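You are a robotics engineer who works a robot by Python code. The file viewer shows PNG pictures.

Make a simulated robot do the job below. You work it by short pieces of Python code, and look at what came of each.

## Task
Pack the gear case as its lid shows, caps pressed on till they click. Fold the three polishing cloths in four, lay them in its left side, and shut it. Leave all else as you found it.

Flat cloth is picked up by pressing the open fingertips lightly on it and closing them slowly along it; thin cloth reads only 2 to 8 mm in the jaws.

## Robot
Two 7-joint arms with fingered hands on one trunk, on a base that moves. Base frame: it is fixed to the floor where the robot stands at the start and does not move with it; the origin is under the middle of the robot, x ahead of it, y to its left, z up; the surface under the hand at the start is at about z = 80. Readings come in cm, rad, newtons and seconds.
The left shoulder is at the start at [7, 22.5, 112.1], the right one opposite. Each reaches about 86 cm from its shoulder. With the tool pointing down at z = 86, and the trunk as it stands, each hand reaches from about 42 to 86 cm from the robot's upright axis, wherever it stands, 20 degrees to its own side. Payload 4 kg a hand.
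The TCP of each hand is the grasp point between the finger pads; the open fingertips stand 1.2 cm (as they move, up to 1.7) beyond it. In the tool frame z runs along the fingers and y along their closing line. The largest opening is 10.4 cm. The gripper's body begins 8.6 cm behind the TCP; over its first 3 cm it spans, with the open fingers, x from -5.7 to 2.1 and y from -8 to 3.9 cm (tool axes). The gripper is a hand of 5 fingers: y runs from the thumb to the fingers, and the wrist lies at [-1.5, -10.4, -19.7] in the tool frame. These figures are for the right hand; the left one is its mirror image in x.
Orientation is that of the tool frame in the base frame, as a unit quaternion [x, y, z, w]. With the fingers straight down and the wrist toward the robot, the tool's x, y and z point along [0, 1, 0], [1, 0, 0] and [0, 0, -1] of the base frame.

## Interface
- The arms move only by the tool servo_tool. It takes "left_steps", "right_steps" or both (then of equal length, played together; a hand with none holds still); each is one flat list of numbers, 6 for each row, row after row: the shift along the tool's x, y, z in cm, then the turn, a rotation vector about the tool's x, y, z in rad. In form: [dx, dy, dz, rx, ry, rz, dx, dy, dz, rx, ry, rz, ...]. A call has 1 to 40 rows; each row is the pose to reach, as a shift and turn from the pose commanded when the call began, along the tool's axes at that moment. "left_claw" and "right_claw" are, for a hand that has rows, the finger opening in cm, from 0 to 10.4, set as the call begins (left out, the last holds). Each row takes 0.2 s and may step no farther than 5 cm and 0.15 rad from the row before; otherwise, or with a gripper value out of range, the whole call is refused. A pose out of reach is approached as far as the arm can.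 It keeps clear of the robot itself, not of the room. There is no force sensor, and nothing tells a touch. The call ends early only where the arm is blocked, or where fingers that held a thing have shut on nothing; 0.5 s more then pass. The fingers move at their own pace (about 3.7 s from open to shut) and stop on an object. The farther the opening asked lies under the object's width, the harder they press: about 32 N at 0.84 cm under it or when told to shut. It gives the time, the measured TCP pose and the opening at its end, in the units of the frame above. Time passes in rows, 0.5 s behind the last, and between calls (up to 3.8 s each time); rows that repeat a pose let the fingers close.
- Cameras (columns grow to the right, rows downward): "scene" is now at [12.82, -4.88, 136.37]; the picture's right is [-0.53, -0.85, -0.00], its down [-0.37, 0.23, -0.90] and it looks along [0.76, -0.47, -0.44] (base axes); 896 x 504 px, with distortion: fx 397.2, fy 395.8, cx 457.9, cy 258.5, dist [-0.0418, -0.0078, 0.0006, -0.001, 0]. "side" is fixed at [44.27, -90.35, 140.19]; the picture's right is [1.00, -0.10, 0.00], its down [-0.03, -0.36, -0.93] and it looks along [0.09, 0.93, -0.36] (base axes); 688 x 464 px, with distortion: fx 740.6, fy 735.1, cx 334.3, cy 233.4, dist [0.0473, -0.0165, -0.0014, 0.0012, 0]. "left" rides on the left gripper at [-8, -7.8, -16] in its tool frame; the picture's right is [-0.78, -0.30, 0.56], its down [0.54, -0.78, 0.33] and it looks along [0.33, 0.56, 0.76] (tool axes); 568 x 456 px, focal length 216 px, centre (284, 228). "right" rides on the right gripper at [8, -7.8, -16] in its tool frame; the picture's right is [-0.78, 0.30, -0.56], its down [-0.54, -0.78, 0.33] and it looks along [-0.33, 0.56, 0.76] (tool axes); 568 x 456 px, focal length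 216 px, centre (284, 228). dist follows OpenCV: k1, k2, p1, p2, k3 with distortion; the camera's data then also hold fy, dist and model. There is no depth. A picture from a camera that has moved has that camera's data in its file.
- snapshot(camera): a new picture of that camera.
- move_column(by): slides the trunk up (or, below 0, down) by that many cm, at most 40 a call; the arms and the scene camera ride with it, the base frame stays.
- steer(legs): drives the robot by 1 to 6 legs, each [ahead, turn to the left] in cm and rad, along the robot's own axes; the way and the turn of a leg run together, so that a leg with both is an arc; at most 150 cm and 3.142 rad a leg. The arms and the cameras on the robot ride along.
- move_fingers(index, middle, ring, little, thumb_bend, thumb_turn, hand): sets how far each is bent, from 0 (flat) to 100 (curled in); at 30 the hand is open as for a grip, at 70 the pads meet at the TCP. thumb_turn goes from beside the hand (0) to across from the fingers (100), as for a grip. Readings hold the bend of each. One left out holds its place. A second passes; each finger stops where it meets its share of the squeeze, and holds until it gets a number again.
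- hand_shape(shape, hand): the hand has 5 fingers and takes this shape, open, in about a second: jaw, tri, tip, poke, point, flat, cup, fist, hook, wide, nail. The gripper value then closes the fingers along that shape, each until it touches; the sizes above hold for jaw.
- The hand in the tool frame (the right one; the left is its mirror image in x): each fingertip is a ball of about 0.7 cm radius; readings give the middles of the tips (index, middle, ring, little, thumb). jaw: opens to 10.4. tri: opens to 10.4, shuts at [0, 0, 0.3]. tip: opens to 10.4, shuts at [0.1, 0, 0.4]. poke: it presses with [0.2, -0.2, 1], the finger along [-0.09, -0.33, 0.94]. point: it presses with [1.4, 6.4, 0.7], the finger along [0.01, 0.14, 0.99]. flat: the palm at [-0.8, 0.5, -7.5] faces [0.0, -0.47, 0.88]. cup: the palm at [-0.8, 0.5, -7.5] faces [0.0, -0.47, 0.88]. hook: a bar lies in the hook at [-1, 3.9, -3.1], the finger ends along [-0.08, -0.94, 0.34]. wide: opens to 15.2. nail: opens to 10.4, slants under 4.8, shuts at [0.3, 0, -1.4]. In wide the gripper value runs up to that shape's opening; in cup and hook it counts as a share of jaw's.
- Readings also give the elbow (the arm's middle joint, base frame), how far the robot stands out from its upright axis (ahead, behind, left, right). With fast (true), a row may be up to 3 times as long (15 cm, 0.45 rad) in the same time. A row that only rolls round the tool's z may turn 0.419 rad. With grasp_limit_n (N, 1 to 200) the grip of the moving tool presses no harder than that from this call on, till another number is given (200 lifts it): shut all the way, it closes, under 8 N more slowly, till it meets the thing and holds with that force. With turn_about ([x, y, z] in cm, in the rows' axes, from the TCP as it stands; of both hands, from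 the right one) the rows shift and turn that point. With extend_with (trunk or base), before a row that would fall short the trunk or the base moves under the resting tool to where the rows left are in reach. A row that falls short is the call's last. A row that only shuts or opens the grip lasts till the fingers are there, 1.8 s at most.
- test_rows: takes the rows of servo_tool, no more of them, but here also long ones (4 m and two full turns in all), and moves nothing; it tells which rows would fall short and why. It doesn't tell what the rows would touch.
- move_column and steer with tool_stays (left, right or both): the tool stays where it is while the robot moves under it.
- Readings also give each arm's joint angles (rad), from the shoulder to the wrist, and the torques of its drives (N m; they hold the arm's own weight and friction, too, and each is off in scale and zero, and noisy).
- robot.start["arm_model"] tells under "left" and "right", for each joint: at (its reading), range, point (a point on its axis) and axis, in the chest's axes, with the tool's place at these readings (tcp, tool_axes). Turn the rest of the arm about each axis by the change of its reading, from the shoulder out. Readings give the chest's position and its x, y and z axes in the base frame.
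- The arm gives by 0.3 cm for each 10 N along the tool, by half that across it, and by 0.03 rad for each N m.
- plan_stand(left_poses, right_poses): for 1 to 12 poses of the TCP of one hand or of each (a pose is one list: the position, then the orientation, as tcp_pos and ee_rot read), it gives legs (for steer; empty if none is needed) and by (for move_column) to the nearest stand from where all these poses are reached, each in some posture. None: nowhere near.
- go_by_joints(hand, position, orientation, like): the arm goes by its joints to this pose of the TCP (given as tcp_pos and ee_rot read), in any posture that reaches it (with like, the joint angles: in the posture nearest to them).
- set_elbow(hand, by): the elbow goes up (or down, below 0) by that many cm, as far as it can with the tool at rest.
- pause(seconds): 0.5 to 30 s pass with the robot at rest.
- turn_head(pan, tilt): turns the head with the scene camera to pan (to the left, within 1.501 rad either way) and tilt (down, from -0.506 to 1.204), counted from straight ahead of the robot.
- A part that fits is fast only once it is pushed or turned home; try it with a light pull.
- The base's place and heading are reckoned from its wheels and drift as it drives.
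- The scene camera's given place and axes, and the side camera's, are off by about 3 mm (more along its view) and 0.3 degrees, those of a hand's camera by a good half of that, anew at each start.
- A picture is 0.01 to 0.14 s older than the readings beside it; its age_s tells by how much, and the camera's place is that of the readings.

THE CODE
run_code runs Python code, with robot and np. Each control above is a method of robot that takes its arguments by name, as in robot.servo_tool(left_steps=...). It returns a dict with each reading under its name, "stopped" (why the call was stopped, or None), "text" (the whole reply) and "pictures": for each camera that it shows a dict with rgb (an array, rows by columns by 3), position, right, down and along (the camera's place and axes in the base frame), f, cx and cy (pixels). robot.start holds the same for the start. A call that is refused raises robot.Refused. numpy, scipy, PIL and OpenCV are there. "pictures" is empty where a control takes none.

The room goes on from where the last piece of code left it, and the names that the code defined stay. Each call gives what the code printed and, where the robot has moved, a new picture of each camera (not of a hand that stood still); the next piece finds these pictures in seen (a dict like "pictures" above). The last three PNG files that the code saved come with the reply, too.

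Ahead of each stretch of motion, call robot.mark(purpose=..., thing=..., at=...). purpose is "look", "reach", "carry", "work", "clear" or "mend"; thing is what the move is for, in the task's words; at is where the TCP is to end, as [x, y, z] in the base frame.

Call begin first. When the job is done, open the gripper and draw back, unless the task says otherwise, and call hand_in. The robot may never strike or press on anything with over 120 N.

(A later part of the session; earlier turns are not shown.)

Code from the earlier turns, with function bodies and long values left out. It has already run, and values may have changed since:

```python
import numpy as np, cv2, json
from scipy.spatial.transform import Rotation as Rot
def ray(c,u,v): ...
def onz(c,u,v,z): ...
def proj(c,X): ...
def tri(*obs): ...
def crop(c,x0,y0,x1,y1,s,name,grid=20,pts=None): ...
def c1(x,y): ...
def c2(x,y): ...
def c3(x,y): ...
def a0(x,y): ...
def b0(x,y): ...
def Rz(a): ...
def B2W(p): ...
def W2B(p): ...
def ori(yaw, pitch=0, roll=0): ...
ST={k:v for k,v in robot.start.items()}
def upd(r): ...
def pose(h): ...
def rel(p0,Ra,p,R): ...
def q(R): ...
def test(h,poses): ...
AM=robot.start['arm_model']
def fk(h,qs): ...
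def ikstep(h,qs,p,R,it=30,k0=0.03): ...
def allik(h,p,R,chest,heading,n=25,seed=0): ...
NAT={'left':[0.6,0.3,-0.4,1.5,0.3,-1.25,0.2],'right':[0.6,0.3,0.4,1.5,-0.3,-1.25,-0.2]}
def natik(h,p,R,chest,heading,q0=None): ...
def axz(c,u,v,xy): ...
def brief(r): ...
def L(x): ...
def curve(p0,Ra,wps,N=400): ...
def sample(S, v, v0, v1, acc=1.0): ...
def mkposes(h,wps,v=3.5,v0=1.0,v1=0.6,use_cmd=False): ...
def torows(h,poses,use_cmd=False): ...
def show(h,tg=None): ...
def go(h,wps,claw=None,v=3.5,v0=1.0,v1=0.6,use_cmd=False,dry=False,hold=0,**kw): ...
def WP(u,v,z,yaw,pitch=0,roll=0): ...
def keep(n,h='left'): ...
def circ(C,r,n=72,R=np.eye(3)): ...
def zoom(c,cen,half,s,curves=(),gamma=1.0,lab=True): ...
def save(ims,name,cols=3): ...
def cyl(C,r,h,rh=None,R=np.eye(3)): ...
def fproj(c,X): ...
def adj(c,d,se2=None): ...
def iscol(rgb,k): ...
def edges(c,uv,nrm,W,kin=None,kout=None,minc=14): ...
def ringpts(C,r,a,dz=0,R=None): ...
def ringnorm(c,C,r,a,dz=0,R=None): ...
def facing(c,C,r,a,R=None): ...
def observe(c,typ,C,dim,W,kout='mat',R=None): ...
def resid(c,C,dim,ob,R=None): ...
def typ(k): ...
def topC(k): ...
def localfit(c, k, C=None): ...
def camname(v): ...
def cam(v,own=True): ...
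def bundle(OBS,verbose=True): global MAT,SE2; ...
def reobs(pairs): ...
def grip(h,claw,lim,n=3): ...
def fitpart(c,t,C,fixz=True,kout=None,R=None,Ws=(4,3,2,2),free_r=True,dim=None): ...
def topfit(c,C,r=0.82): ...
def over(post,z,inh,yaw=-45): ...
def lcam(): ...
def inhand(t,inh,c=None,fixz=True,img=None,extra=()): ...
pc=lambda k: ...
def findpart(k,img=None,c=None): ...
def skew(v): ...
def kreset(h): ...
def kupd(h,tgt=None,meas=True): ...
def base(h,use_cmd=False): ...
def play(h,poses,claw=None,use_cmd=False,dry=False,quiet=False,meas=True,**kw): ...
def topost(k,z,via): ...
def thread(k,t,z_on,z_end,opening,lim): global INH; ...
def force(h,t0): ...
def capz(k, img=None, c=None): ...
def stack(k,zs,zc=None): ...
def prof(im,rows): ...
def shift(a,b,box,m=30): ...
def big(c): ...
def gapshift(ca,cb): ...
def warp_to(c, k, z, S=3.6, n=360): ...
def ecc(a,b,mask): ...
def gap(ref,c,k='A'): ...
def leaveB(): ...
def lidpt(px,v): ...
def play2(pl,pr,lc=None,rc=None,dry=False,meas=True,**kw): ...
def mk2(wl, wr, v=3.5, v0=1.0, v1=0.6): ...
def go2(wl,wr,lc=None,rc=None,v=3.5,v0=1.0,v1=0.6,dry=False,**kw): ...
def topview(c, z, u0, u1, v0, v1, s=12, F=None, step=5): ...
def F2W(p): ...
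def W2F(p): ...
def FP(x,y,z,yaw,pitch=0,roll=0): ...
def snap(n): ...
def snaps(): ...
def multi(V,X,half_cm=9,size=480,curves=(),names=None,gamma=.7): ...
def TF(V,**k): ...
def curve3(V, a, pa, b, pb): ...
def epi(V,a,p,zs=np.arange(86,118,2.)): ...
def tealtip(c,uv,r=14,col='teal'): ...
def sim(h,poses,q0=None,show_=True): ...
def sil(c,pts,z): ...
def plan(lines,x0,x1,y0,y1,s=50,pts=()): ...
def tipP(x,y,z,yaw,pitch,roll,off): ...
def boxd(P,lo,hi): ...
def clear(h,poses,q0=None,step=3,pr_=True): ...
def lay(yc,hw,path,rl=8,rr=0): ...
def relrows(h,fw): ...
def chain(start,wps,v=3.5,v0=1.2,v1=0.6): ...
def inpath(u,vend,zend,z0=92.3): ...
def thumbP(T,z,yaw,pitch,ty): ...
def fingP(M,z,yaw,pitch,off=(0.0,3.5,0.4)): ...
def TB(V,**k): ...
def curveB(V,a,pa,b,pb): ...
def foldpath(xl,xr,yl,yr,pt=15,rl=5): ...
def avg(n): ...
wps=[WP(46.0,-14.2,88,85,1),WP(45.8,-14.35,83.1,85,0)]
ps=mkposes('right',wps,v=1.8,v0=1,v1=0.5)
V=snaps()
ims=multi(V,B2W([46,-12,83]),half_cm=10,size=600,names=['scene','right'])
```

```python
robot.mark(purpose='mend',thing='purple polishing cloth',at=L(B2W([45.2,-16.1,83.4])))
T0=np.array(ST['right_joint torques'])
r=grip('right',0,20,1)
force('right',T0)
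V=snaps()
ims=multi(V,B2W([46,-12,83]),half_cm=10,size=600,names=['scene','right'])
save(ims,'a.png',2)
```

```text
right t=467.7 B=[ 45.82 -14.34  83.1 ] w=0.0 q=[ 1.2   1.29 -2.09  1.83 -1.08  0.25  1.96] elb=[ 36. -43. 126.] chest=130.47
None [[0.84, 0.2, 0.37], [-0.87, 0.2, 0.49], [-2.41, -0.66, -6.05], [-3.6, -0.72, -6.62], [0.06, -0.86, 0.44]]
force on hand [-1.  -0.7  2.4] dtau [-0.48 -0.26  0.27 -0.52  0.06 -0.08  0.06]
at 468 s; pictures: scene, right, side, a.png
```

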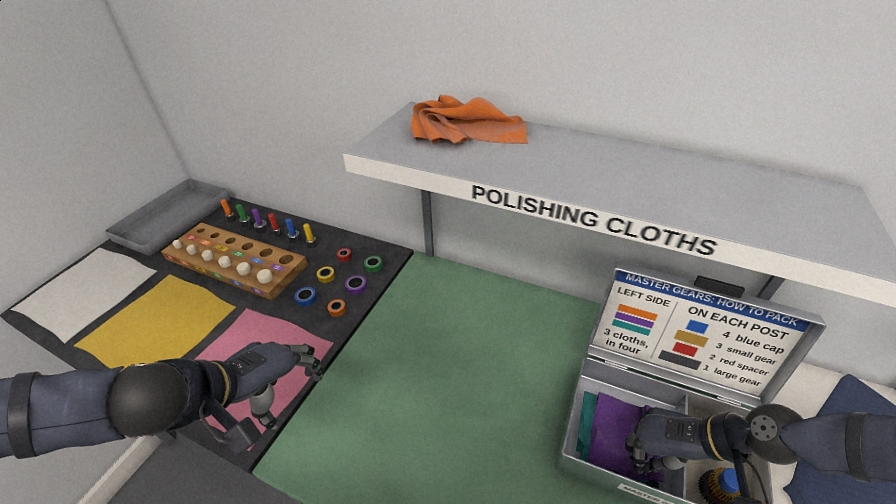

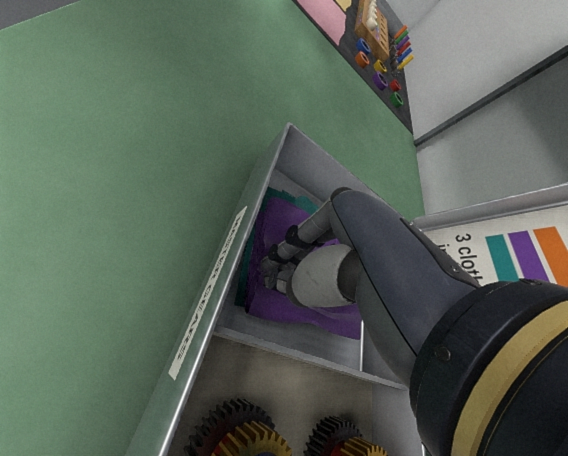

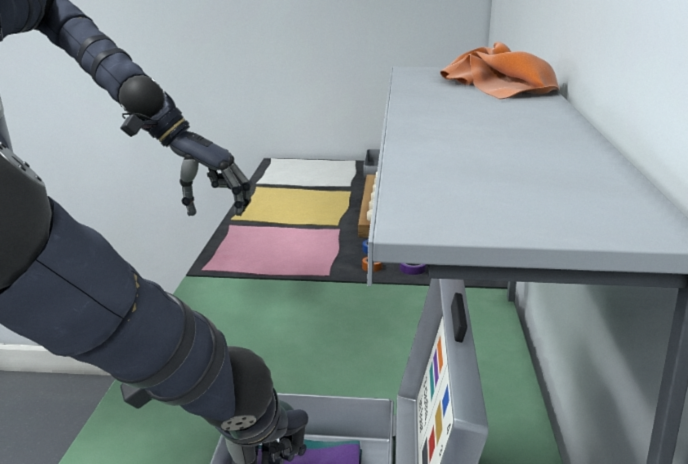

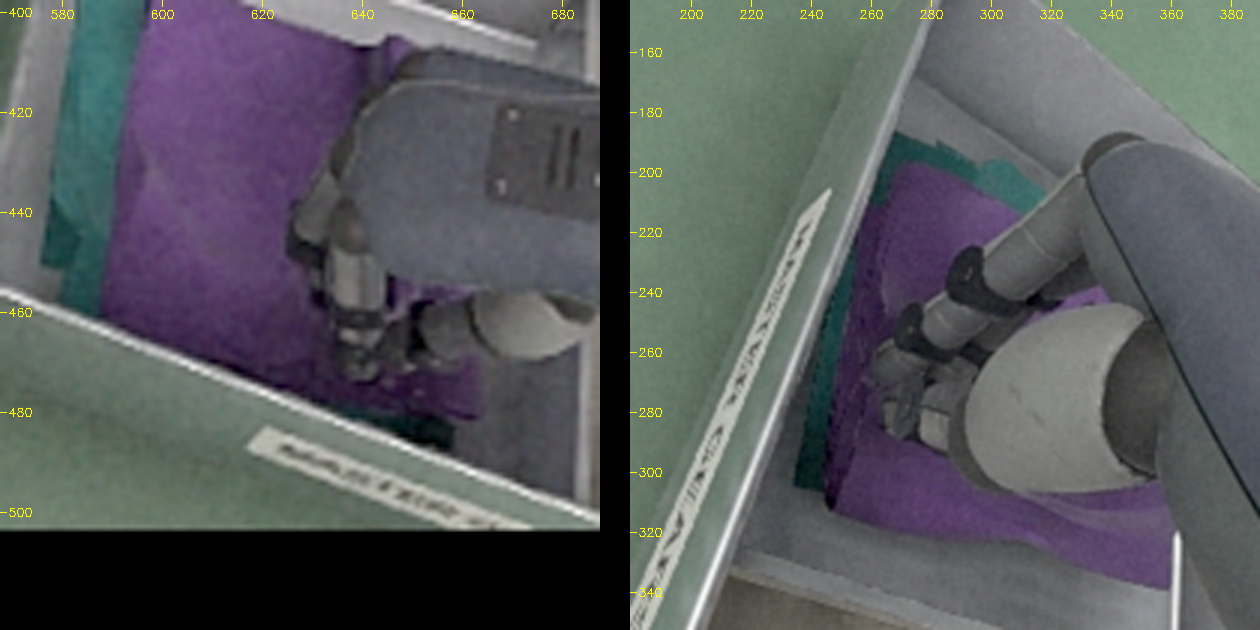

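```python
V=snaps()
show('right')
a=zoom(V['right'],225,175,315,265,8) if False else None
ims=multi(V,B2W([45,-8,82.3]),half_cm=6,size=800,names=['scene','right'],gamma=0.55)
save(ims,'a.png',2)
```

```text
right t=467.7 B=[ 45.82 -14.34  83.1 ] w=0.0 q=[ 1.2   1.29 -2.09  1.83 -1.08  0.25  1.96] elb=[ 36. -43. 126.] chest=130.47
at 468 s; pictures: a.png
```

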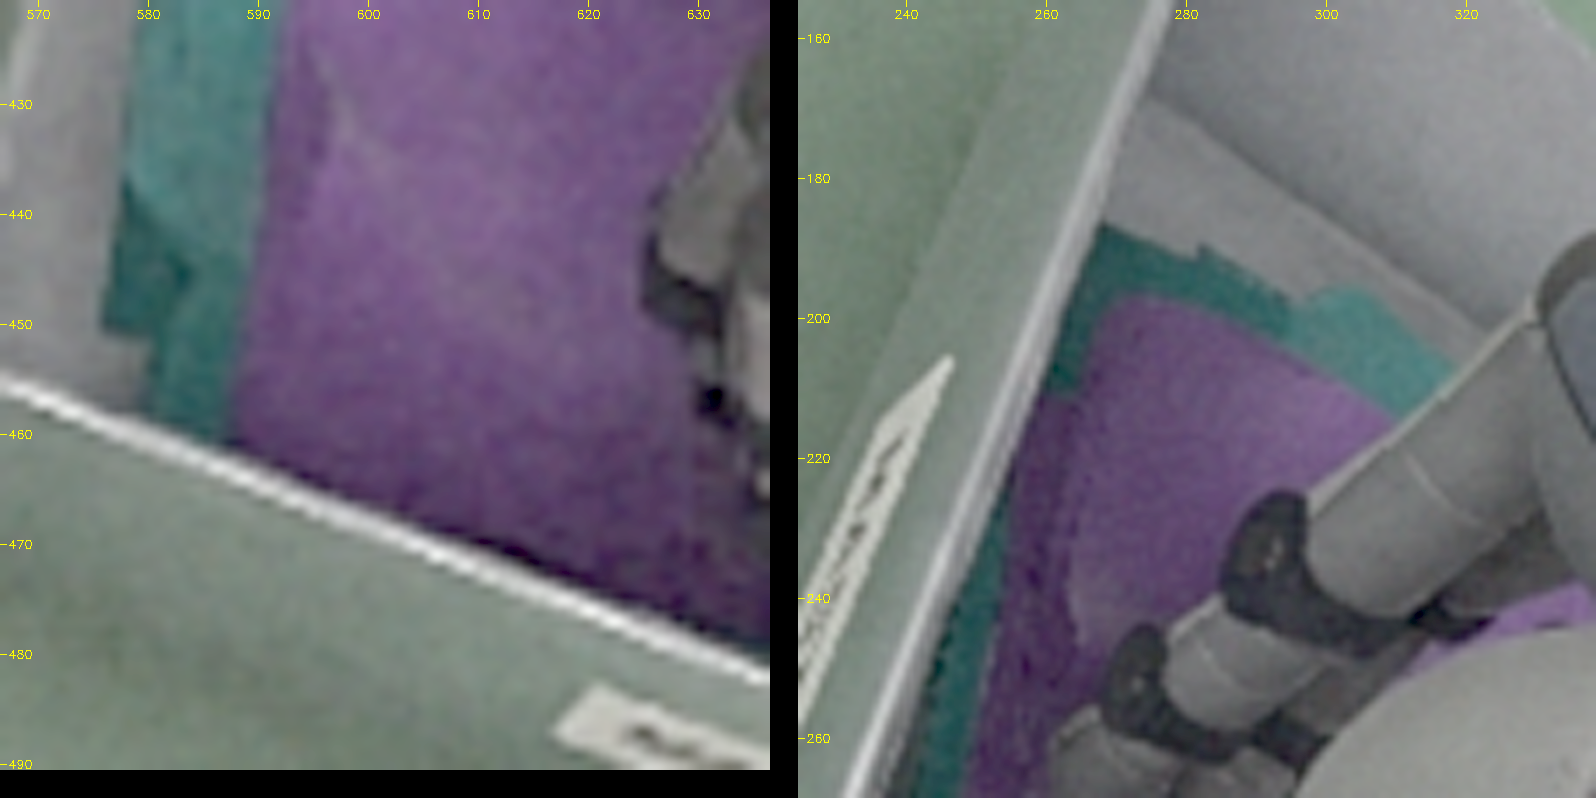

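```python
for nm,px in (('top',(269,197)),('bot',(259,211))):
    for z in (81.4,82,82.6):
        print(nm,z,W2B(onz(V['right'],*px,z)).round(1))
for z in (81.4,82,82.6): print(W2B(onz(V['scene'],587.5,460,z)).round(1))
print(V['right']['position'],W2B(V['right']['position']))
```

```text
top 81.4 [43.4 -6.4 81.4]
top 82 [43.2 -6.9 82. ]
top 82.6 [43.  -7.4 82.6]
bot 81.4 [42.9 -8.7 81.4]
bot 82 [42.7 -9.1 82. ]
bot 82.6 [42.5 -9.5 82.6]
[43.8 -5.9 81.4]
[43.6 -5.8 82. ]
[43.3 -5.7 82.6]
[ 32.54592576 -27.7968348   99.02505477] [ 37.15953553 -21.23841398  99.02505477]
at 468 s; pictures: none, as the robot has not moved
```

```python
robot.mark(purpose='mend',thing='purple polishing cloth',at=L(B2W([45.9,-15.9,83.2])))
T0=np.array(ST['right_joint torques'])
r=go('right',[WP(45.9,-15.9,83.2,85,-4)],v=0.7,v0=0.5,v1=0.4)
force('right',T0)
V=snaps()
ims=multi(V,B2W([46,-12,83]),half_cm=10,size=700,names=['scene','right'],gamma=0.6)
save(ims,'a.png',2)
```

```text
right t=468.9 B=[ 45.9  -15.91  83.22] w=0.0 q=[ 1.26  1.3  -2.14  1.84 -1.29  0.3   2.17] elb=[ 36. -43. 126.] chest=130.37 err=[ 0.   -0.01  0.02] rerr=[-0.001 -0.002 -0.   ]
force on hand [ 0.8 -0.1 -0.6] dtau [-0.01 -0.1  -0.29  0.44 -0.04  0.05  0.01]
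at 469 s; pictures: scene, right, side, a.png
```

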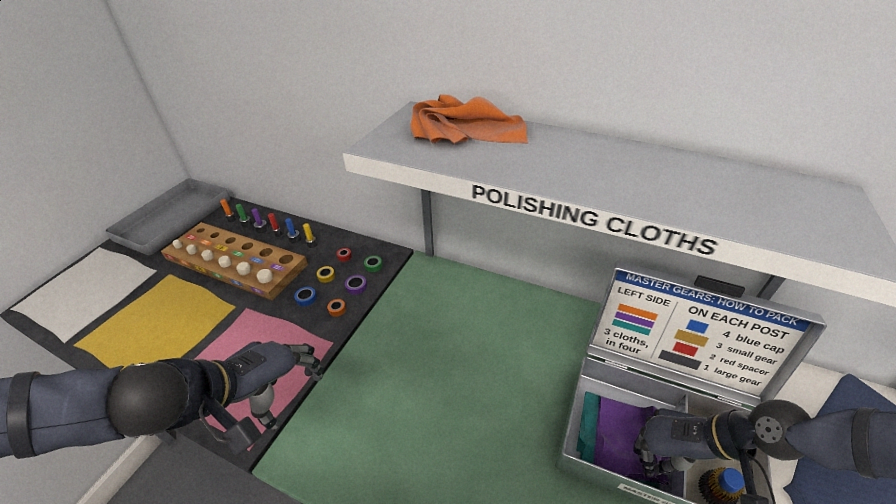

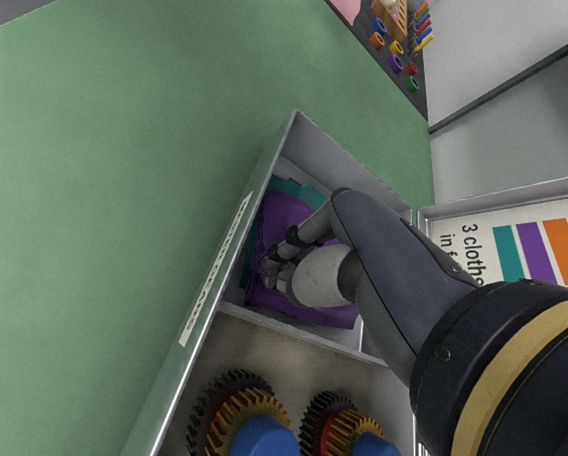

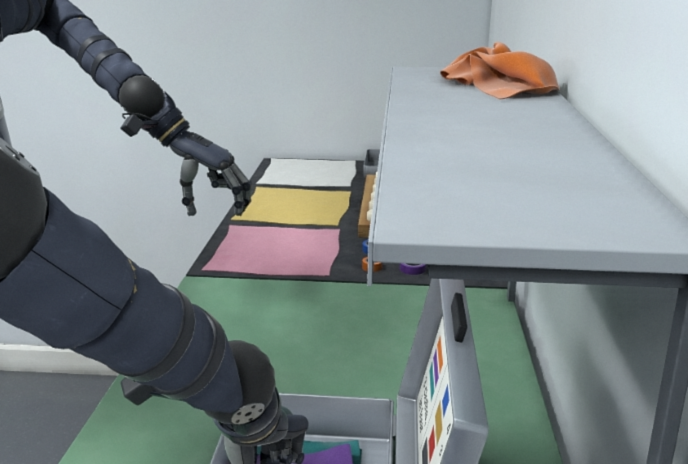

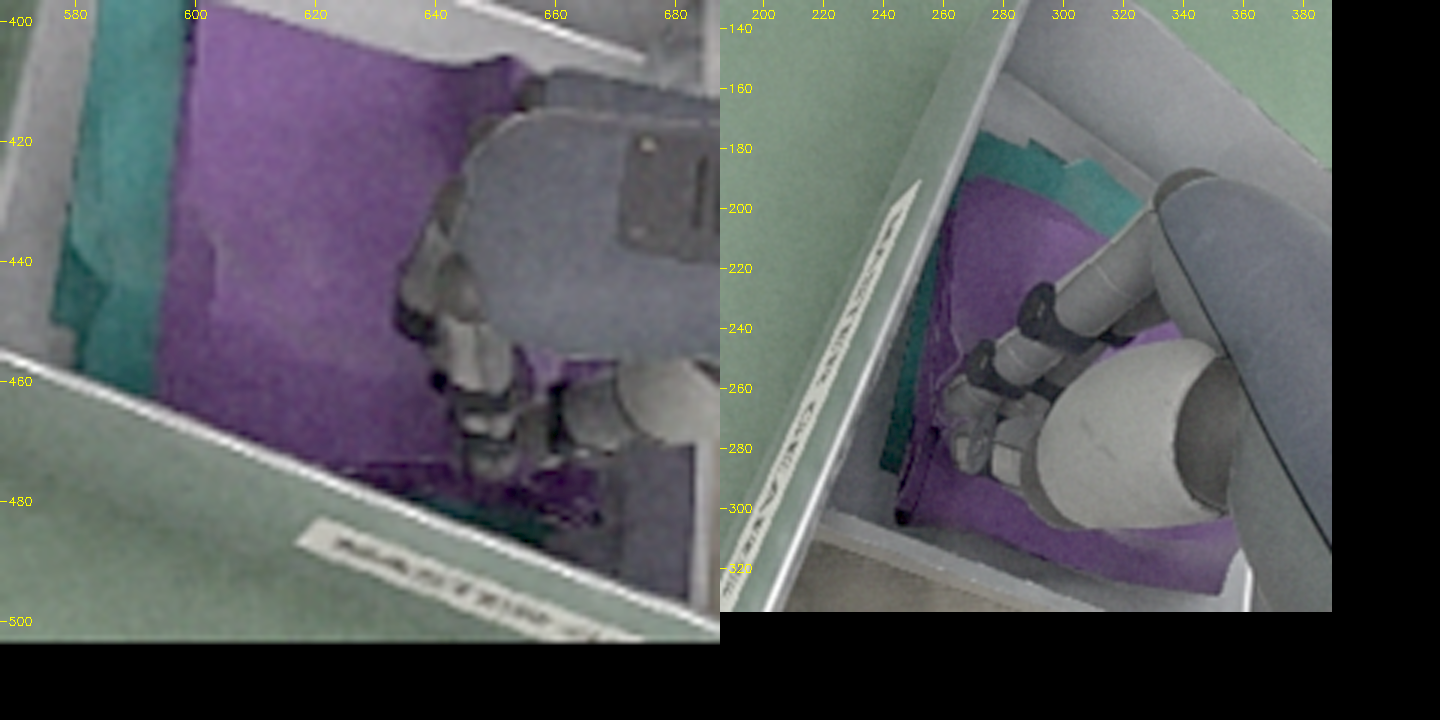

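```python
robot.mark(purpose='clear',thing='purple polishing cloth',at=L(B2W([45.5,-12,92])))
ps=[WP(45.9,-15.85,83.25,85,-4),WP(45.9,-15.75,83.35,85,-4),WP(45.9,-15.6,83.5,85,-4),WP(45.9,-15.5,83.7,85,-4),WP(45.9,-15.4,84.0,85,-4),WP(45.9,-15.35,84.4,85,-4),WP(45.9,-15.3,85.0,85,-4)]
ps+=chain(ps[-1],[WP(45.8,-14.8,88,85,-2),WP(45.3,-12.5,92,83,3)],v=2.0,v0=0.9,v1=0.8)
clear('right',ps,step=4)
play('right',ps,2.8,dry=True)
```

```text
0 [ 36.1 -32.5  83.2] [ 1.24  1.31 -2.11  1.84 -1.3   0.31  2.18] e 0.0 elbB [ 36. -44. 126.] shelf 12.5 lid 9.6
4 [ 36.2 -32.1  84. ] [ 1.18  1.32 -2.01  1.87 -1.39  0.35  2.26] e 0.0 elbB [ 35. -44. 126.] shelf 12.4 lid 9.8
8 [ 36.4 -31.5  88.1] [ 1.16  1.41 -1.89  1.96 -1.39  0.43  2.28] e 0.0 elbB [ 33. -46. 127.] shelf 11.1 lid 10.9
11 [ 36.8 -29.2  92. ] [ 1.15  1.47 -1.81  2.06 -1.39  0.42  2.34] e 0.0 elbB [ 32. -46. 128.] shelf 10.3 lid 12.4
right min clearance [10.3  9.6]
12 rows every row is in reach
at 469 s; pictures: scene, side
```

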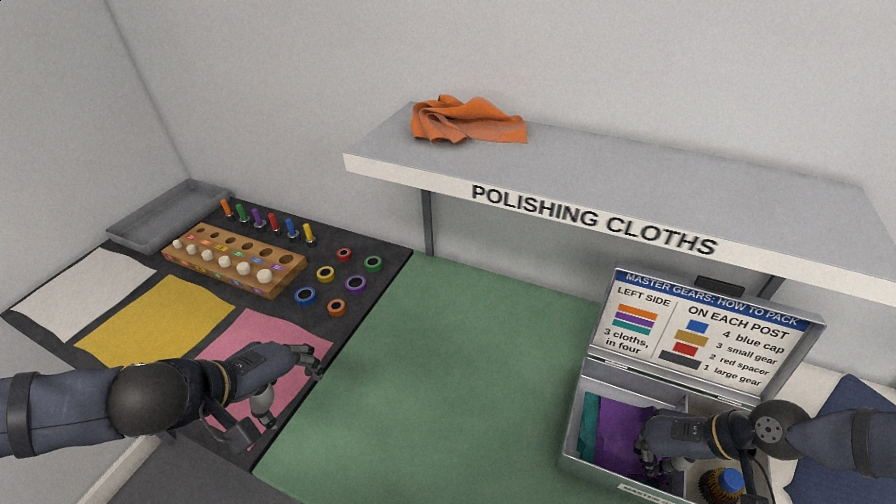

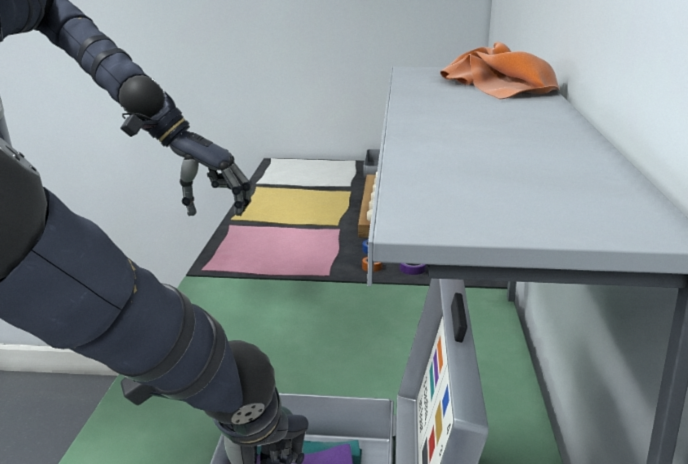

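```python
r=play('right',ps,2.8)
V=snaps()
ims=multi(V,B2W([48,-12,82.5]),half_cm=11,size=600,names=['scene','right','side'],gamma=0.6)
save(ims,'a.png',3)
```

```text
right t=472.3 B=[ 45.26 -12.52  92.06] w=2.86 q=[ 1.4   1.46 -2.07  2.06 -1.37  0.4   2.34] elb=[ 32. -46. 128.] chest=130.38 err=[-0.04 -0.02  0.06] rerr=[-0.006 -0.     0.002]
at 472 s; pictures: scene, right, side, a.png
```

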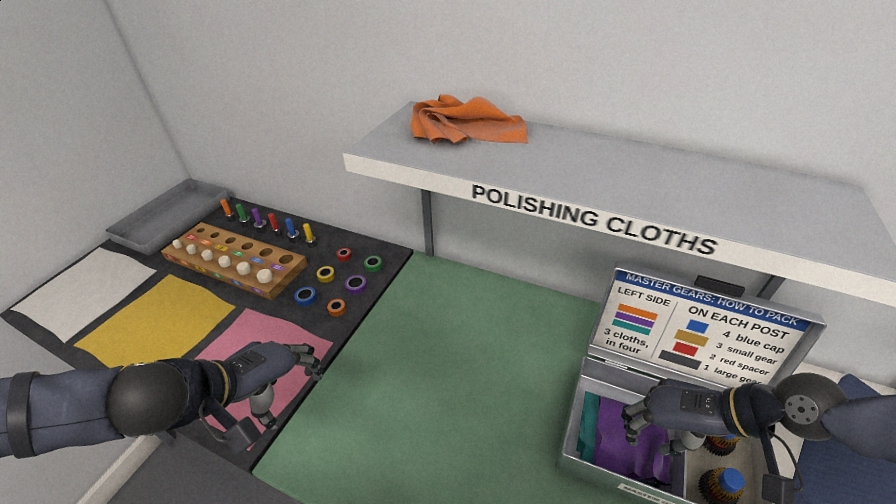

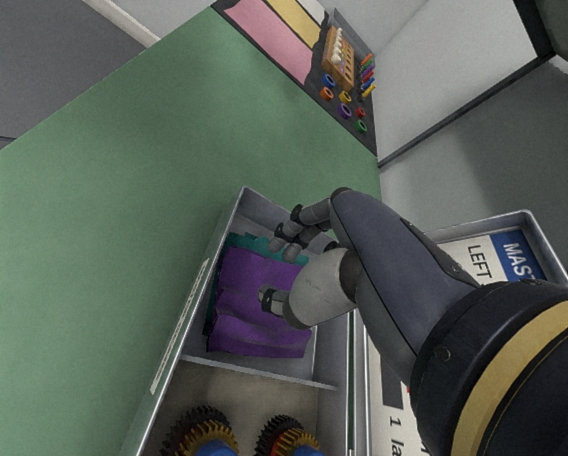

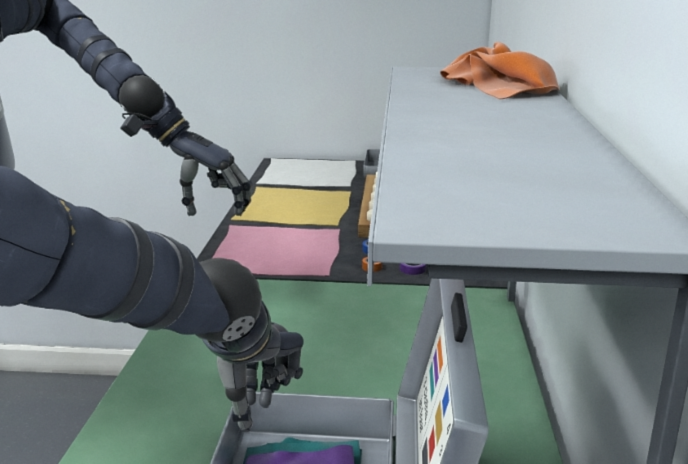

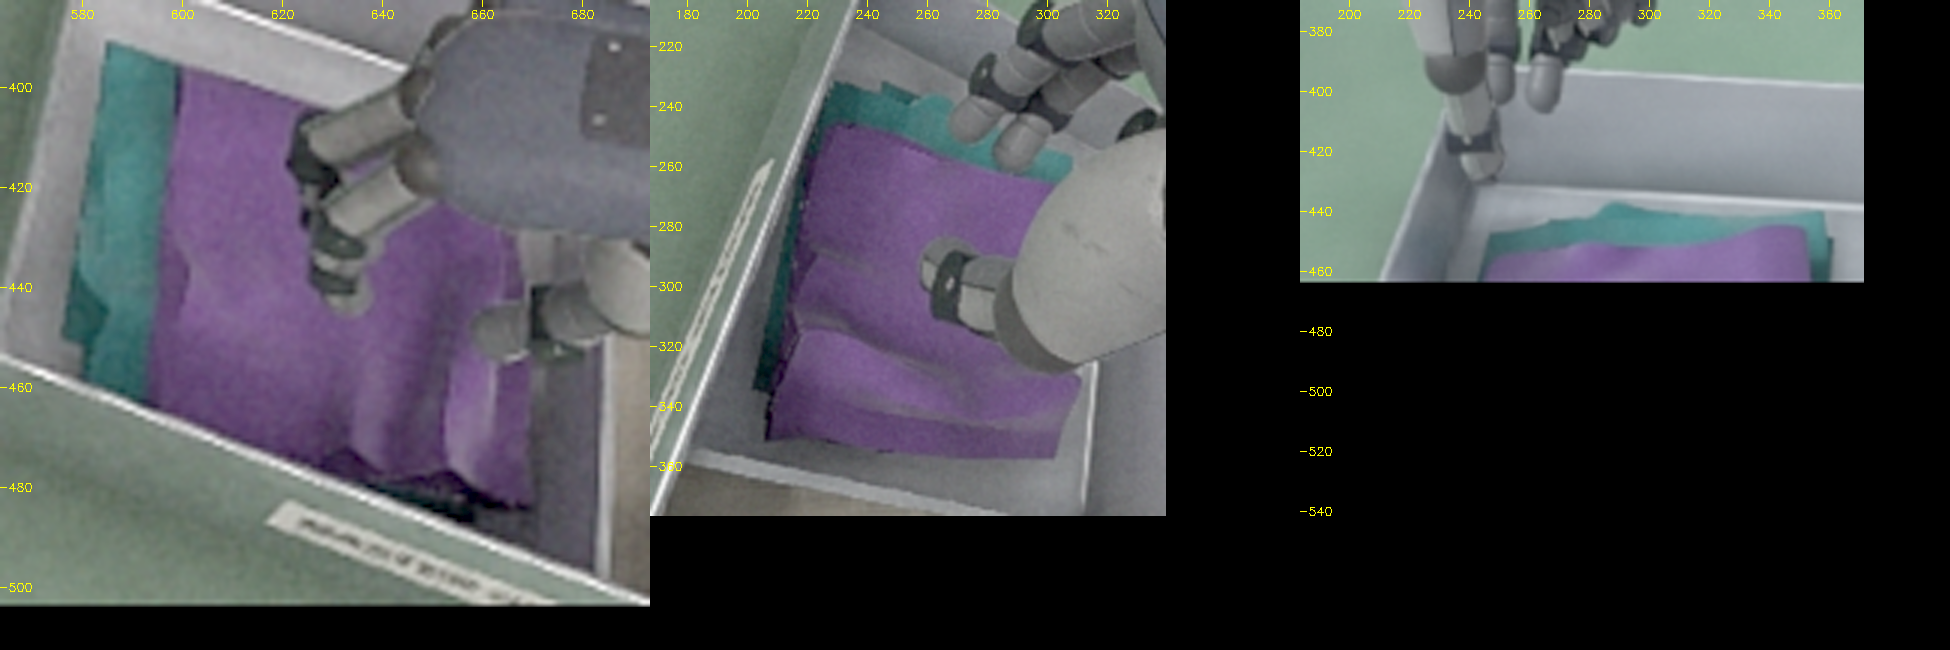

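```python
for nm,px in (('top',(226,247)),('bot',(221,259)),('crease near',(206,351)),('crease far',(303,357))):
    print(nm,W2B(onz(V['right'],*px,81.8)).round(1))
def avg(cam,n=6):
    cs=[robot.snapshot(camera=cam)['pictures'][cam] for _ in range(n)]
    c=dict(V[cam]);c['rgb']=np.mean([x['rgb'] for x in cs],0).round().astype(np.uint8);return c
a=zoom(V['scene'],(470,120),70,6,gamma=0.8);b=zoom(V['side'],(500,70),70,6,gamma=0.8)
save([a[200:640],b[200:640]],'a.png',1)
```

```text
top [42.8 -7.7 81.8]
bot [42.8 -9.5 81.8]
crease near [ 44.6 -19.4  81.8]
crease far [ 57.5 -17.7  81.8]
at 472 s; pictures: a.png
```

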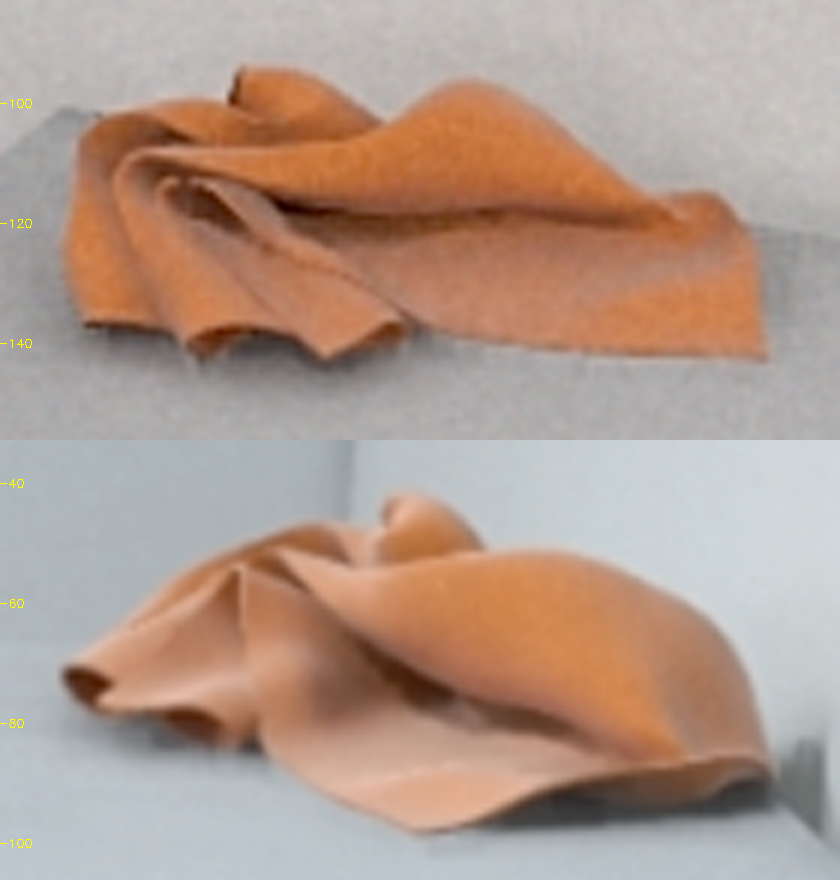

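```python
print(ST['robot x, y, heading'],[ (k,ST[k]) for k in ST if 'stand' in k or 'out' in k])
TB(V,scene=(527.5,142.3),side=(500.5,98))
TB(V,scene=(466,136.5),side=(442,71))
TB(V,scene=(455,142.5),side=(446,78))
TB(V,scene=(455,142.5),side=(466,83))
TB(V,scene=(434,142.5),side=(466,83))
TB(V,scene=(434,142.5),side=(446,78))
TB(V,scene=(430,112),side=(470,54))
TB(V,scene=(520,115),side=(553,85))
TB(V,scene=(479,96),side=(522,51))
TB(V,scene=(441,94),side=(497,42))
for px in ((414,136),(434,142.5),(455,142.5),(468,137),(490,141),(527.5,142.3)):
    print(px,[W2B(onz(V['scene'],*px,z)).round(1) for z in (121.1,122,123)])
a=zoom(V['scene'],(445,122),40,11,gamma=0.8);b=zoom(V['side'],(475,68),40,11,gamma=0.8)
save([a,b],'a.png',2)
```

```text
[-0.08, -0.13, 0.204] [('stands out', [48.0, 27.0, 62.0, 62.0]), ("left joints allow a turn about the tool's z of", [0.349, -2.094]), ("right joints allow a turn about the tool's z of", [0.0, -4.538])]
B [ 73.62  17.75 121.18] [0.09, 0.09]
B [ 66.43  26.03 123.56] [0.2, 0.2]
B [ 67.09  28.18 122.05] [0.0, 0.0]
B [ 69.95  29.37 120.86] [0.33, 0.33]
B [ 70.26  33.48 120.05] [0.45, 0.45]
B [ 67.29  32.04 121.32] [0.1, 0.1]
B [ 70.82  34.3  124.68] [0.03, 0.03]
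B [ 80.83  21.25 122.41] [0.01, 0.01]
B [ 77.43  27.99 126.  ] [0.03, 0.03]
B [ 74.59  33.92 126.49] [0.02, 0.02]
(414, 136) [array([ 68.4,  36.4, 121.1]), array([ 66.7,  35.4, 122. ]), array([ 64.9,  34.4, 123. ])]
(434, 142.5) [array([ 67.5,  32.1, 121.1]), array([ 65.9,  31.4, 122. ]), array([ 64.1,  30.5, 123. ])]
(455, 142.5) [array([ 68.8,  28.9, 121.1]), array([ 67.2,  28.2, 122. ]), array([ 65.3,  27.4, 123. ])]
(468, 137) [array([ 71.5,  27.6, 121.1]), array([ 69.8,  27. , 122. ]), array([ 67.9,  26.2, 123. ])]
(490, 141) [array([ 71.6,  23.7, 121.1]), array([ 69.9,  23.1, 122. ]), array([ 67.9,  22.5, 123. ])]
(527.5, 142.3) [array([ 73.6,  17.7, 121.1]), array([ 71.8,  17.4, 122. ]), array([ 69.8,  17. , 123. ])]
at 472 s; pictures: a.png
```

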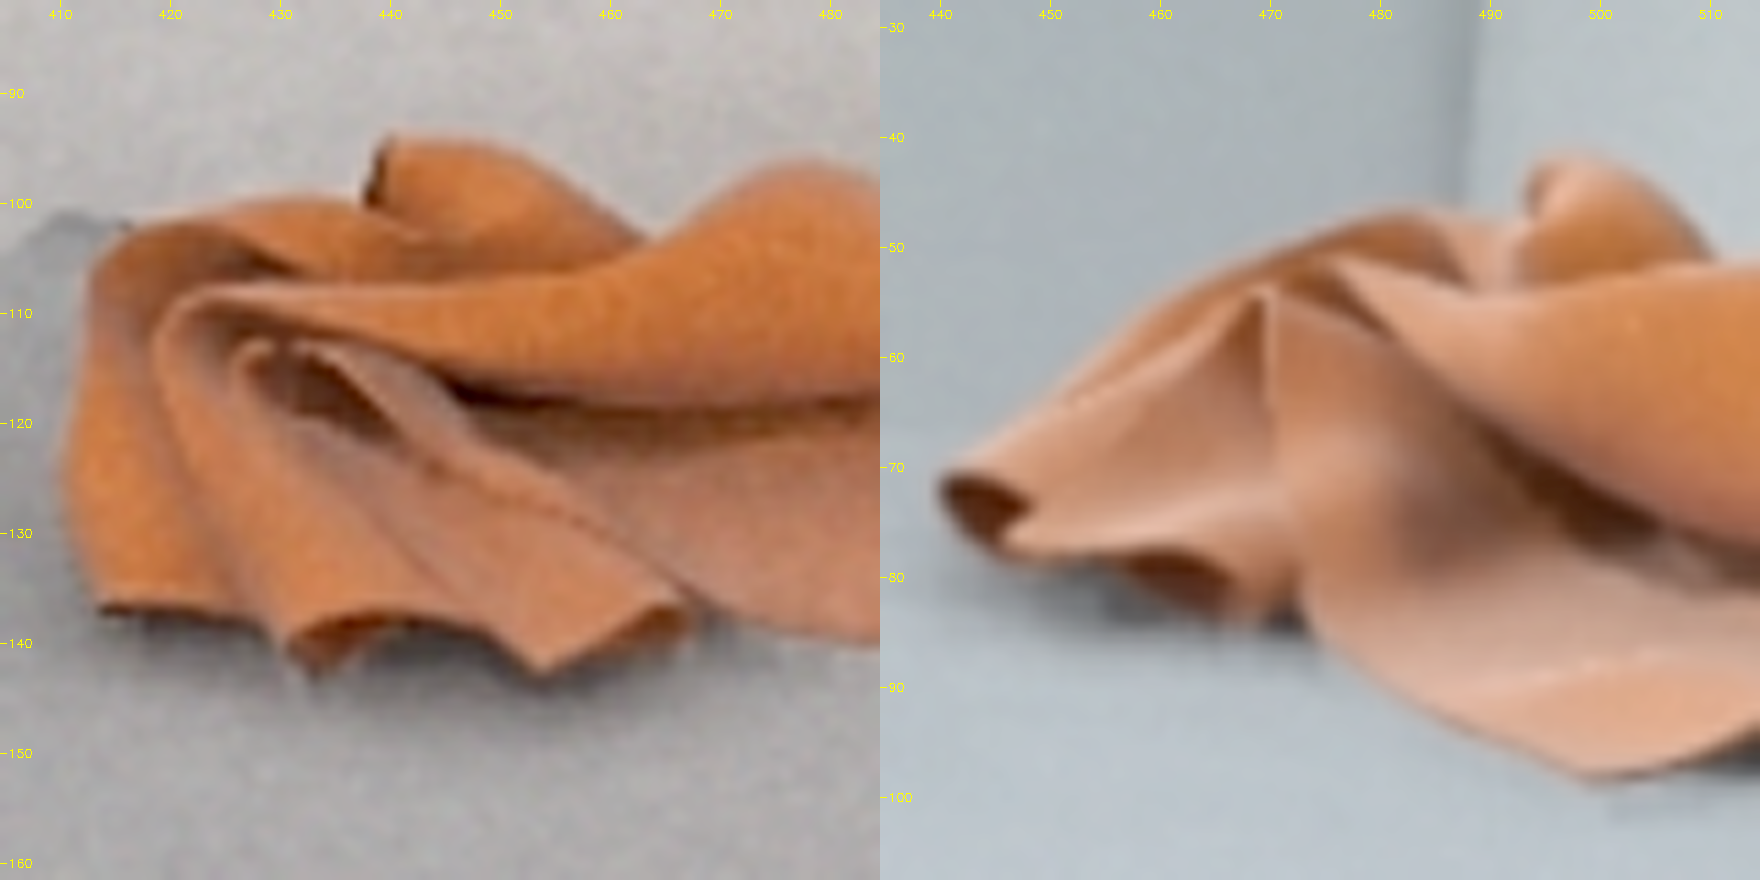

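```python
print(np.array(AM['right']['range']).round(2).tolist(), NAT)
TB(V,scene=(467.5,139),side=(448,75))
TB(V,scene=(467.5,139),side=(445.5,77))
TB(V,scene=(464.5,136.2),side=(440.5,71))
TB(V,scene=(454,142.5),side=(444,78))
chest=np.array(ST['chest position']);hd=ST['robot x, y, heading'][2]
for yaw in (35,50,62):
    for pt in (45,55,65):
        m,j,qs,pts=natik('right',*WP(67.6,28,123.8,yaw,pt),chest,hd)
        print(yaw,pt,m,j,qs.round(2),'elb',W2B(pts[3]).round(0),'wr',W2B(pts[5]).round(0))
print(ST['right_fingertips'])
```

```text
[[-1.15, 2.97], [-0.4, 2.57], [-2.57, 2.57], [0.03, 2.51], [-2.86, 2.86], [-2.01, 2.01], [-3.0, 3.0]] {'left': [0.6, 0.3, -0.4, 1.5, 0.3, -1.25, 0.2], 'right': [0.6, 0.3, -0.4, 1.5, 0.3, -1.25, 0.2]}
B [ 67.26  26.08 122.89] [0.08, 0.08]
B [ 67.    25.99 122.8 ] [0.27, 0.27]
B [ 66.25  26.22 123.59] [0.26, 0.26]
B [ 66.84  28.24 122.09] [0.06, 0.06]
35 45 0.53 2 [ 0.99  0.13 -0.7   1.55 -0.02 -0.99  0.66] elb [ 42. -10. 114.] wr [ 51.  15. 130.]
35 55 0.52 2 [ 0.87  0.12 -0.67  1.58 -0.24 -0.81  0.73] elb [ 40. -10. 110.] wr [ 50.  14. 127.]
35 65 0.46 2 [ 0.75  0.06 -0.59  1.57 -0.51 -0.58  0.83] elb [ 37. -10. 107.] wr [ 50.  14. 123.]
50 45 0.59 2 [ 0.97  0.18 -0.59  1.52  0.4  -0.81  0.28] elb [ 43. -12. 113.] wr [ 55.  11. 130.]
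50 55 0.57 2 [ 0.86  0.17 -0.56  1.55  0.29 -0.6   0.29] elb [ 41. -13. 110.] wr [ 55.  10. 127.]
50 65 0.54 2 [ 0.76  0.13 -0.51  1.53  0.2  -0.36  0.27] elb [ 38. -12. 108.] wr [ 54.  10. 123.]
62 45 0.62 2 [ 0.99  0.22 -0.55  1.41  0.84 -0.74 -0.11] elb [ 43. -13. 114.] wr [ 59.   8. 130.]
62 55 0.65 2 [ 0.91  0.24 -0.56  1.44  0.89 -0.51 -0.17] elb [ 42. -14. 112.] wr [ 59.   8. 127.]
62 65 0.72 2 [ 0.9   0.31 -0.68  1.43  1.02 -0.2  -0.23] elb [ 42. -17. 112.] wr [ 58.   8. 123.]
[[0.85, 2.09, 0.38], [-0.86, 2.15, 0.38], [-2.51, -0.78, -5.56], [-3.72, -0.78, -6.16], [0.03, -2.17, 0.34]]
at 472 s; pictures: none, as the robot has not moved
```

```python
p,R=pose('right')
tips=np.array(ST['right_fingertips'])
X=np.array([p+R@t for t in tips[[0,1,4]]])
ims=multi(V,p+R@np.array([0,-1,-3]),half_cm=7,size=580,curves=[X],names=['scene','side','right'],gamma=0.6)
save(ims,'a.png',3)
```

```text
at 472 s; pictures: a.png
```

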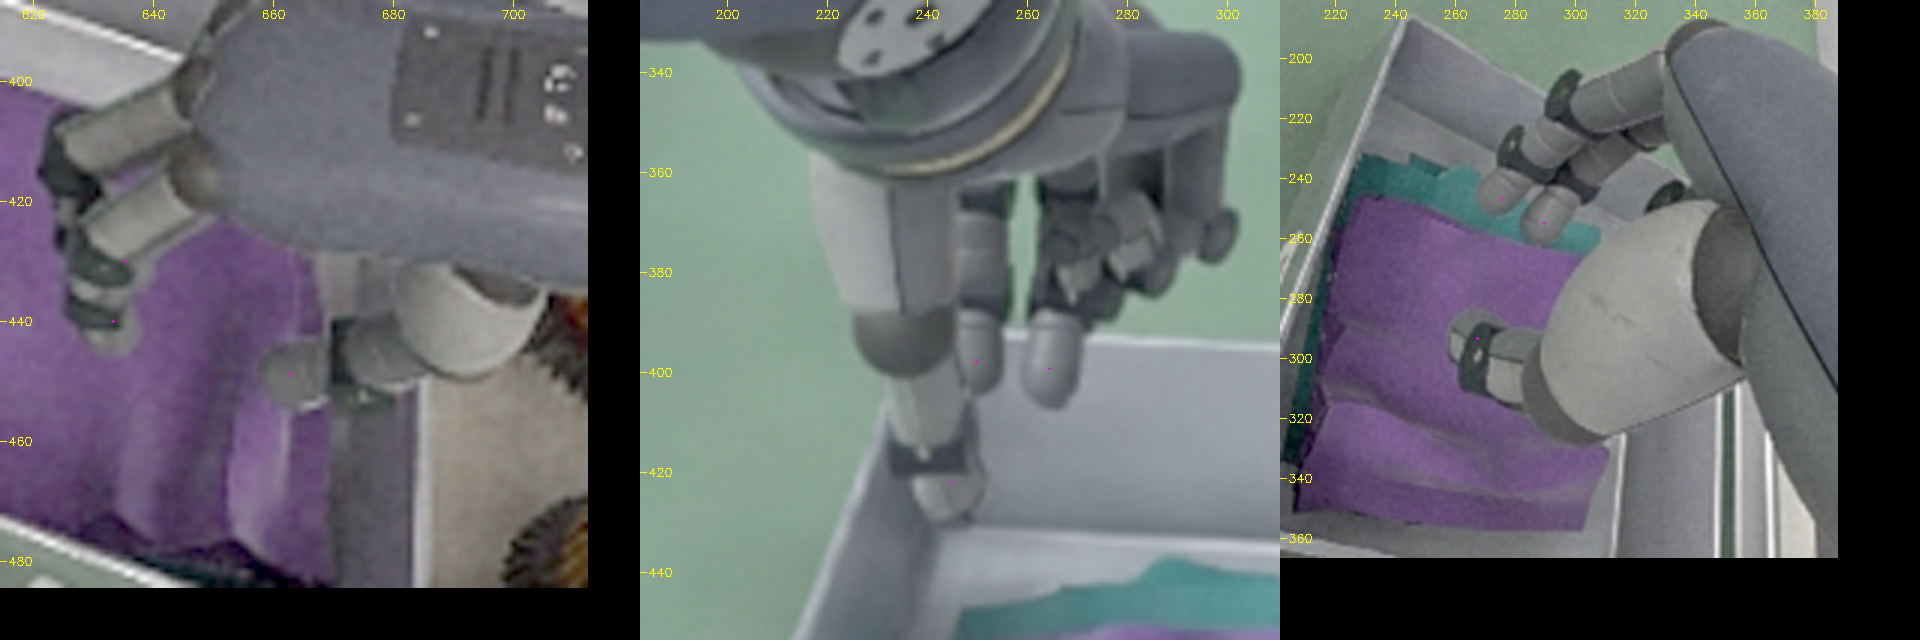

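```python
def TT(**k):
    X,e=tri(*[(V[n],*k[n]) for n in k]);print('tool',(R.T@(X-p)).round(2),e)
TT(scene=(672,446),side=(240.5,415),right=(267,298))   # IP
TT(scene=(688,439),side=(235,391),right=(296,309))   # MCP
TT(scene=(630,437),side=(250,387),right=(280,231))   # index DIP
TT(scene=(629,429),side=(251,365),right=(296,213))   # index PIP
# joint-linear way
q0=np.array(ST['right_joint angles'])
for tgt in (WP(58,17,127,50,45),WP(62,20,125,55,42)):
    m,j,q1,pts=natik('right',*tgt,chest,hd)
    print(q1.round(2))
    for t in np.linspace(0,1,11):
        x,Rr,pts,axs=fk('right',q0+(q1-q0)*t)
        w=lambda a:W2B(Rz(hd)@a+chest).round(0)
        print(round(t,1),w(x),'wr',w(pts[5]),'el',w(pts[3]))
```

```text
tool [ 0.2  -2.88 -1.12] [0.39, 0.01, 0.38]
tool [ 0.14 -3.72 -4.8 ] [0.32, 0.14, 0.22]
tool [ 1.21  3.03 -0.52] [0.15, 0.17, 0.23]
tool [ 1.35  3.98 -2.82] [0.18, 0.23, 0.24]
[ 0.78  0.37 -0.43  2.1   0.45 -1.15  0.35]
0.0 [ 45. -12.  92.] wr [ 45. -24. 111.] el [ 32. -46. 129.]
0.1 [49. -4. 97.] wr [ 47. -19. 113.] el [ 35. -44. 128.]
0.2 [ 51.   4. 103.] wr [ 48. -14. 115.] el [ 38. -42. 126.]
0.3 [ 53.  10. 110.] wr [ 48. -10. 118.] el [ 40. -39. 125.]
0.4 [ 55.  15. 116.] wr [ 47.  -6. 120.] el [ 42. -37. 123.]
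0.5 [ 56.  17. 122.] wr [ 47.  -3. 123.] el [ 43. -34. 121.]
0.6 [ 57.  18. 126.] wr [ 46.  -1. 125.] el [ 43. -31. 119.]
0.7 [ 59.  19. 128.] wr [ 45.   1. 128.] el [ 43. -28. 116.]
0.8 [ 59.  18. 129.] wr [ 45.   1. 130.] el [ 43. -25. 114.]
0.9 [ 59.  18. 128.] wr [ 45.   1. 132.] el [ 42. -22. 112.]
1.0 [ 58.  17. 127.] wr [ 45.  -0. 134.] el [ 41. -19. 110.]
[ 0.84  0.33 -0.45  1.86  0.61 -1.04  0.18]
0.0 [ 45. -12.  92.] wr [ 45. -24. 111.] el [ 32. -46. 129.]
0.1 [50. -4. 97.] wr [ 48. -19. 113.] el [ 35. -44. 128.]
0.2 [ 53.   3. 103.] wr [ 49. -15. 115.] el [ 38. -42. 127.]
0.3 [ 56.  10. 109.] wr [ 50. -10. 118.] el [ 40. -39. 125.]
0.4 [ 58.  14. 116.] wr [ 50.  -6. 120.] el [ 42. -36. 123.]
0.5 [ 60.  17. 121.] wr [ 50.  -3. 123.] el [ 43. -33. 121.]
0.6 [ 62.  18. 125.] wr [ 50.  -0. 125.] el [ 44. -30. 119.]
0.7 [ 64.  19. 127.] wr [ 50.   2. 128.] el [ 44. -27. 117.]
0.8 [ 64.  19. 127.] wr [ 50.   3. 130.] el [ 44. -24. 115.]
0.9 [ 64.  20. 126.] wr [ 50.   3. 132.] el [ 43. -21. 113.]
1.0 [ 62.  20. 125.] wr [ 51.   2. 133.] el [ 42. -18. 111.]
at 472 s; pictures: none, as the robot has not moved
```

```python
def jl(h,q0,q1,n=21):
    mn=99
    for t in np.linspace(0,1,n):
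        x,Rr,pts,axs=fk(h,q0+(q1-q0)*t);P=Rz(hd)@x+chest;Rw=Rz(hd)@Rr
        S=np.array([W2B(P+Rw@np.array(a)) for a in((0.85,2.3,.4),(-.86,2.3,.4),(0,-2.3,.3),(1.3,4,-2.8),(-1,4,-2.8),(-4,3,-6),(-4.5,-1,-6))])
        ds=boxd(S,np.array([58.3,-34,117.5]),np.array([85,44,121.3])).min()-1
        mn=min(mn,ds)
        if round(t*(n-1))%2==0: print(round(t,2),W2B(P).round(0),'shelf',round(ds,1),'zmin',S[:,2].min().round(1))
    print('min',mn)
tgt=WP(51,13,127,48,42)
m,j,q1,pts=natik('right',*tgt,chest,hd);print(q1.round(2),m)
jl('right',q0,q1)
```

```text
[ 0.77  0.47 -0.47  2.38  0.44 -1.39  0.54] 0.13
0.0 [ 45. -12.  92.] shelf 20.2 zmin 91.7
0.1 [48. -3. 98.] shelf 13.5 zmin 96.8
0.2 [ 50.   4. 104.] shelf 7.5 zmin 103.0
0.3 [ 51.  10. 111.] shelf 4.6 zmin 109.6
0.4 [ 52.  14. 118.] shelf 4.3 zmin 115.9
0.5 [ 53.  16. 123.] shelf 4.7 zmin 121.1
0.6 [ 53.  17. 127.] shelf 5.1 zmin 124.7
0.7 [ 54.  16. 129.] shelf 6.3 zmin 126.7
0.8 [ 54.  16. 129.] shelf 6.9 zmin 127.2
0.9 [ 53.  14. 128.] shelf 7.3 zmin 126.5
1.0 [ 51.  13. 127.] shelf 7.8 zmin 125.2
min 4.284449752787362
at 472 s; pictures: none, as the robot has not moved
```

```python
tgt=WP(52,16,127,46,44)
m,j,q1,pts=natik('right',*tgt,chest,hd);print(q1.round(2),m)
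jl('right',q0,q1,11)
robot.mark(purpose='reach',thing='orange polishing cloth',at=L(B2W([67.3,28.5,123.7])))
r=robot.go_by_joints(hand='right',position=L(tgt[0]),orientation=[float(x) for x in Rot.from_matrix(tgt[1]).as_quat()],like=[float(x) for x in q1])
upd(r);print(r['stopped']);kreset('right');kreset('left');show('right');show('left')
V=snaps()
ims=multi(V,B2W([67,28,123]),half_cm=9,size=580,names=['scene','side','right'],gamma=0.8)
save(ims,'a.png',3)
```

```text
[ 0.78  0.36 -0.53  2.31  0.29 -1.37  0.53] 0.2
0.0 [ 45. -12.  92.] shelf 20.2 zmin 91.7
0.2 [ 50.   5. 104.] shelf 8.1 zmin 102.3
0.4 [ 51.  15. 117.] shelf 4.7 zmin 115.0
0.6 [ 53.  19. 126.] shelf 5.1 zmin 124.3
0.8 [ 54.  18. 129.] shelf 6.7 zmin 127.2
1.0 [ 52.  16. 127.] shelf 7.2 zmin 125.2
min 4.650118541873816
None
right t=475.1 B=[ 51.98  15.99 126.98] w=2.86 q=[ 1.37  0.79 -1.22  2.31  0.33 -1.16  1.22] elb=[ 46. -29. 126.] chest=130.36
left t=475.1 B=[29.28 38.52 97.01] w=7.0 q=[ 1.58  1.34 -2.16  2.31  0.45 -0.64  1.08] elb=[ -6.  56. 129.] chest=130.36
at 475 s; pictures: scene, right, side, a.png
```

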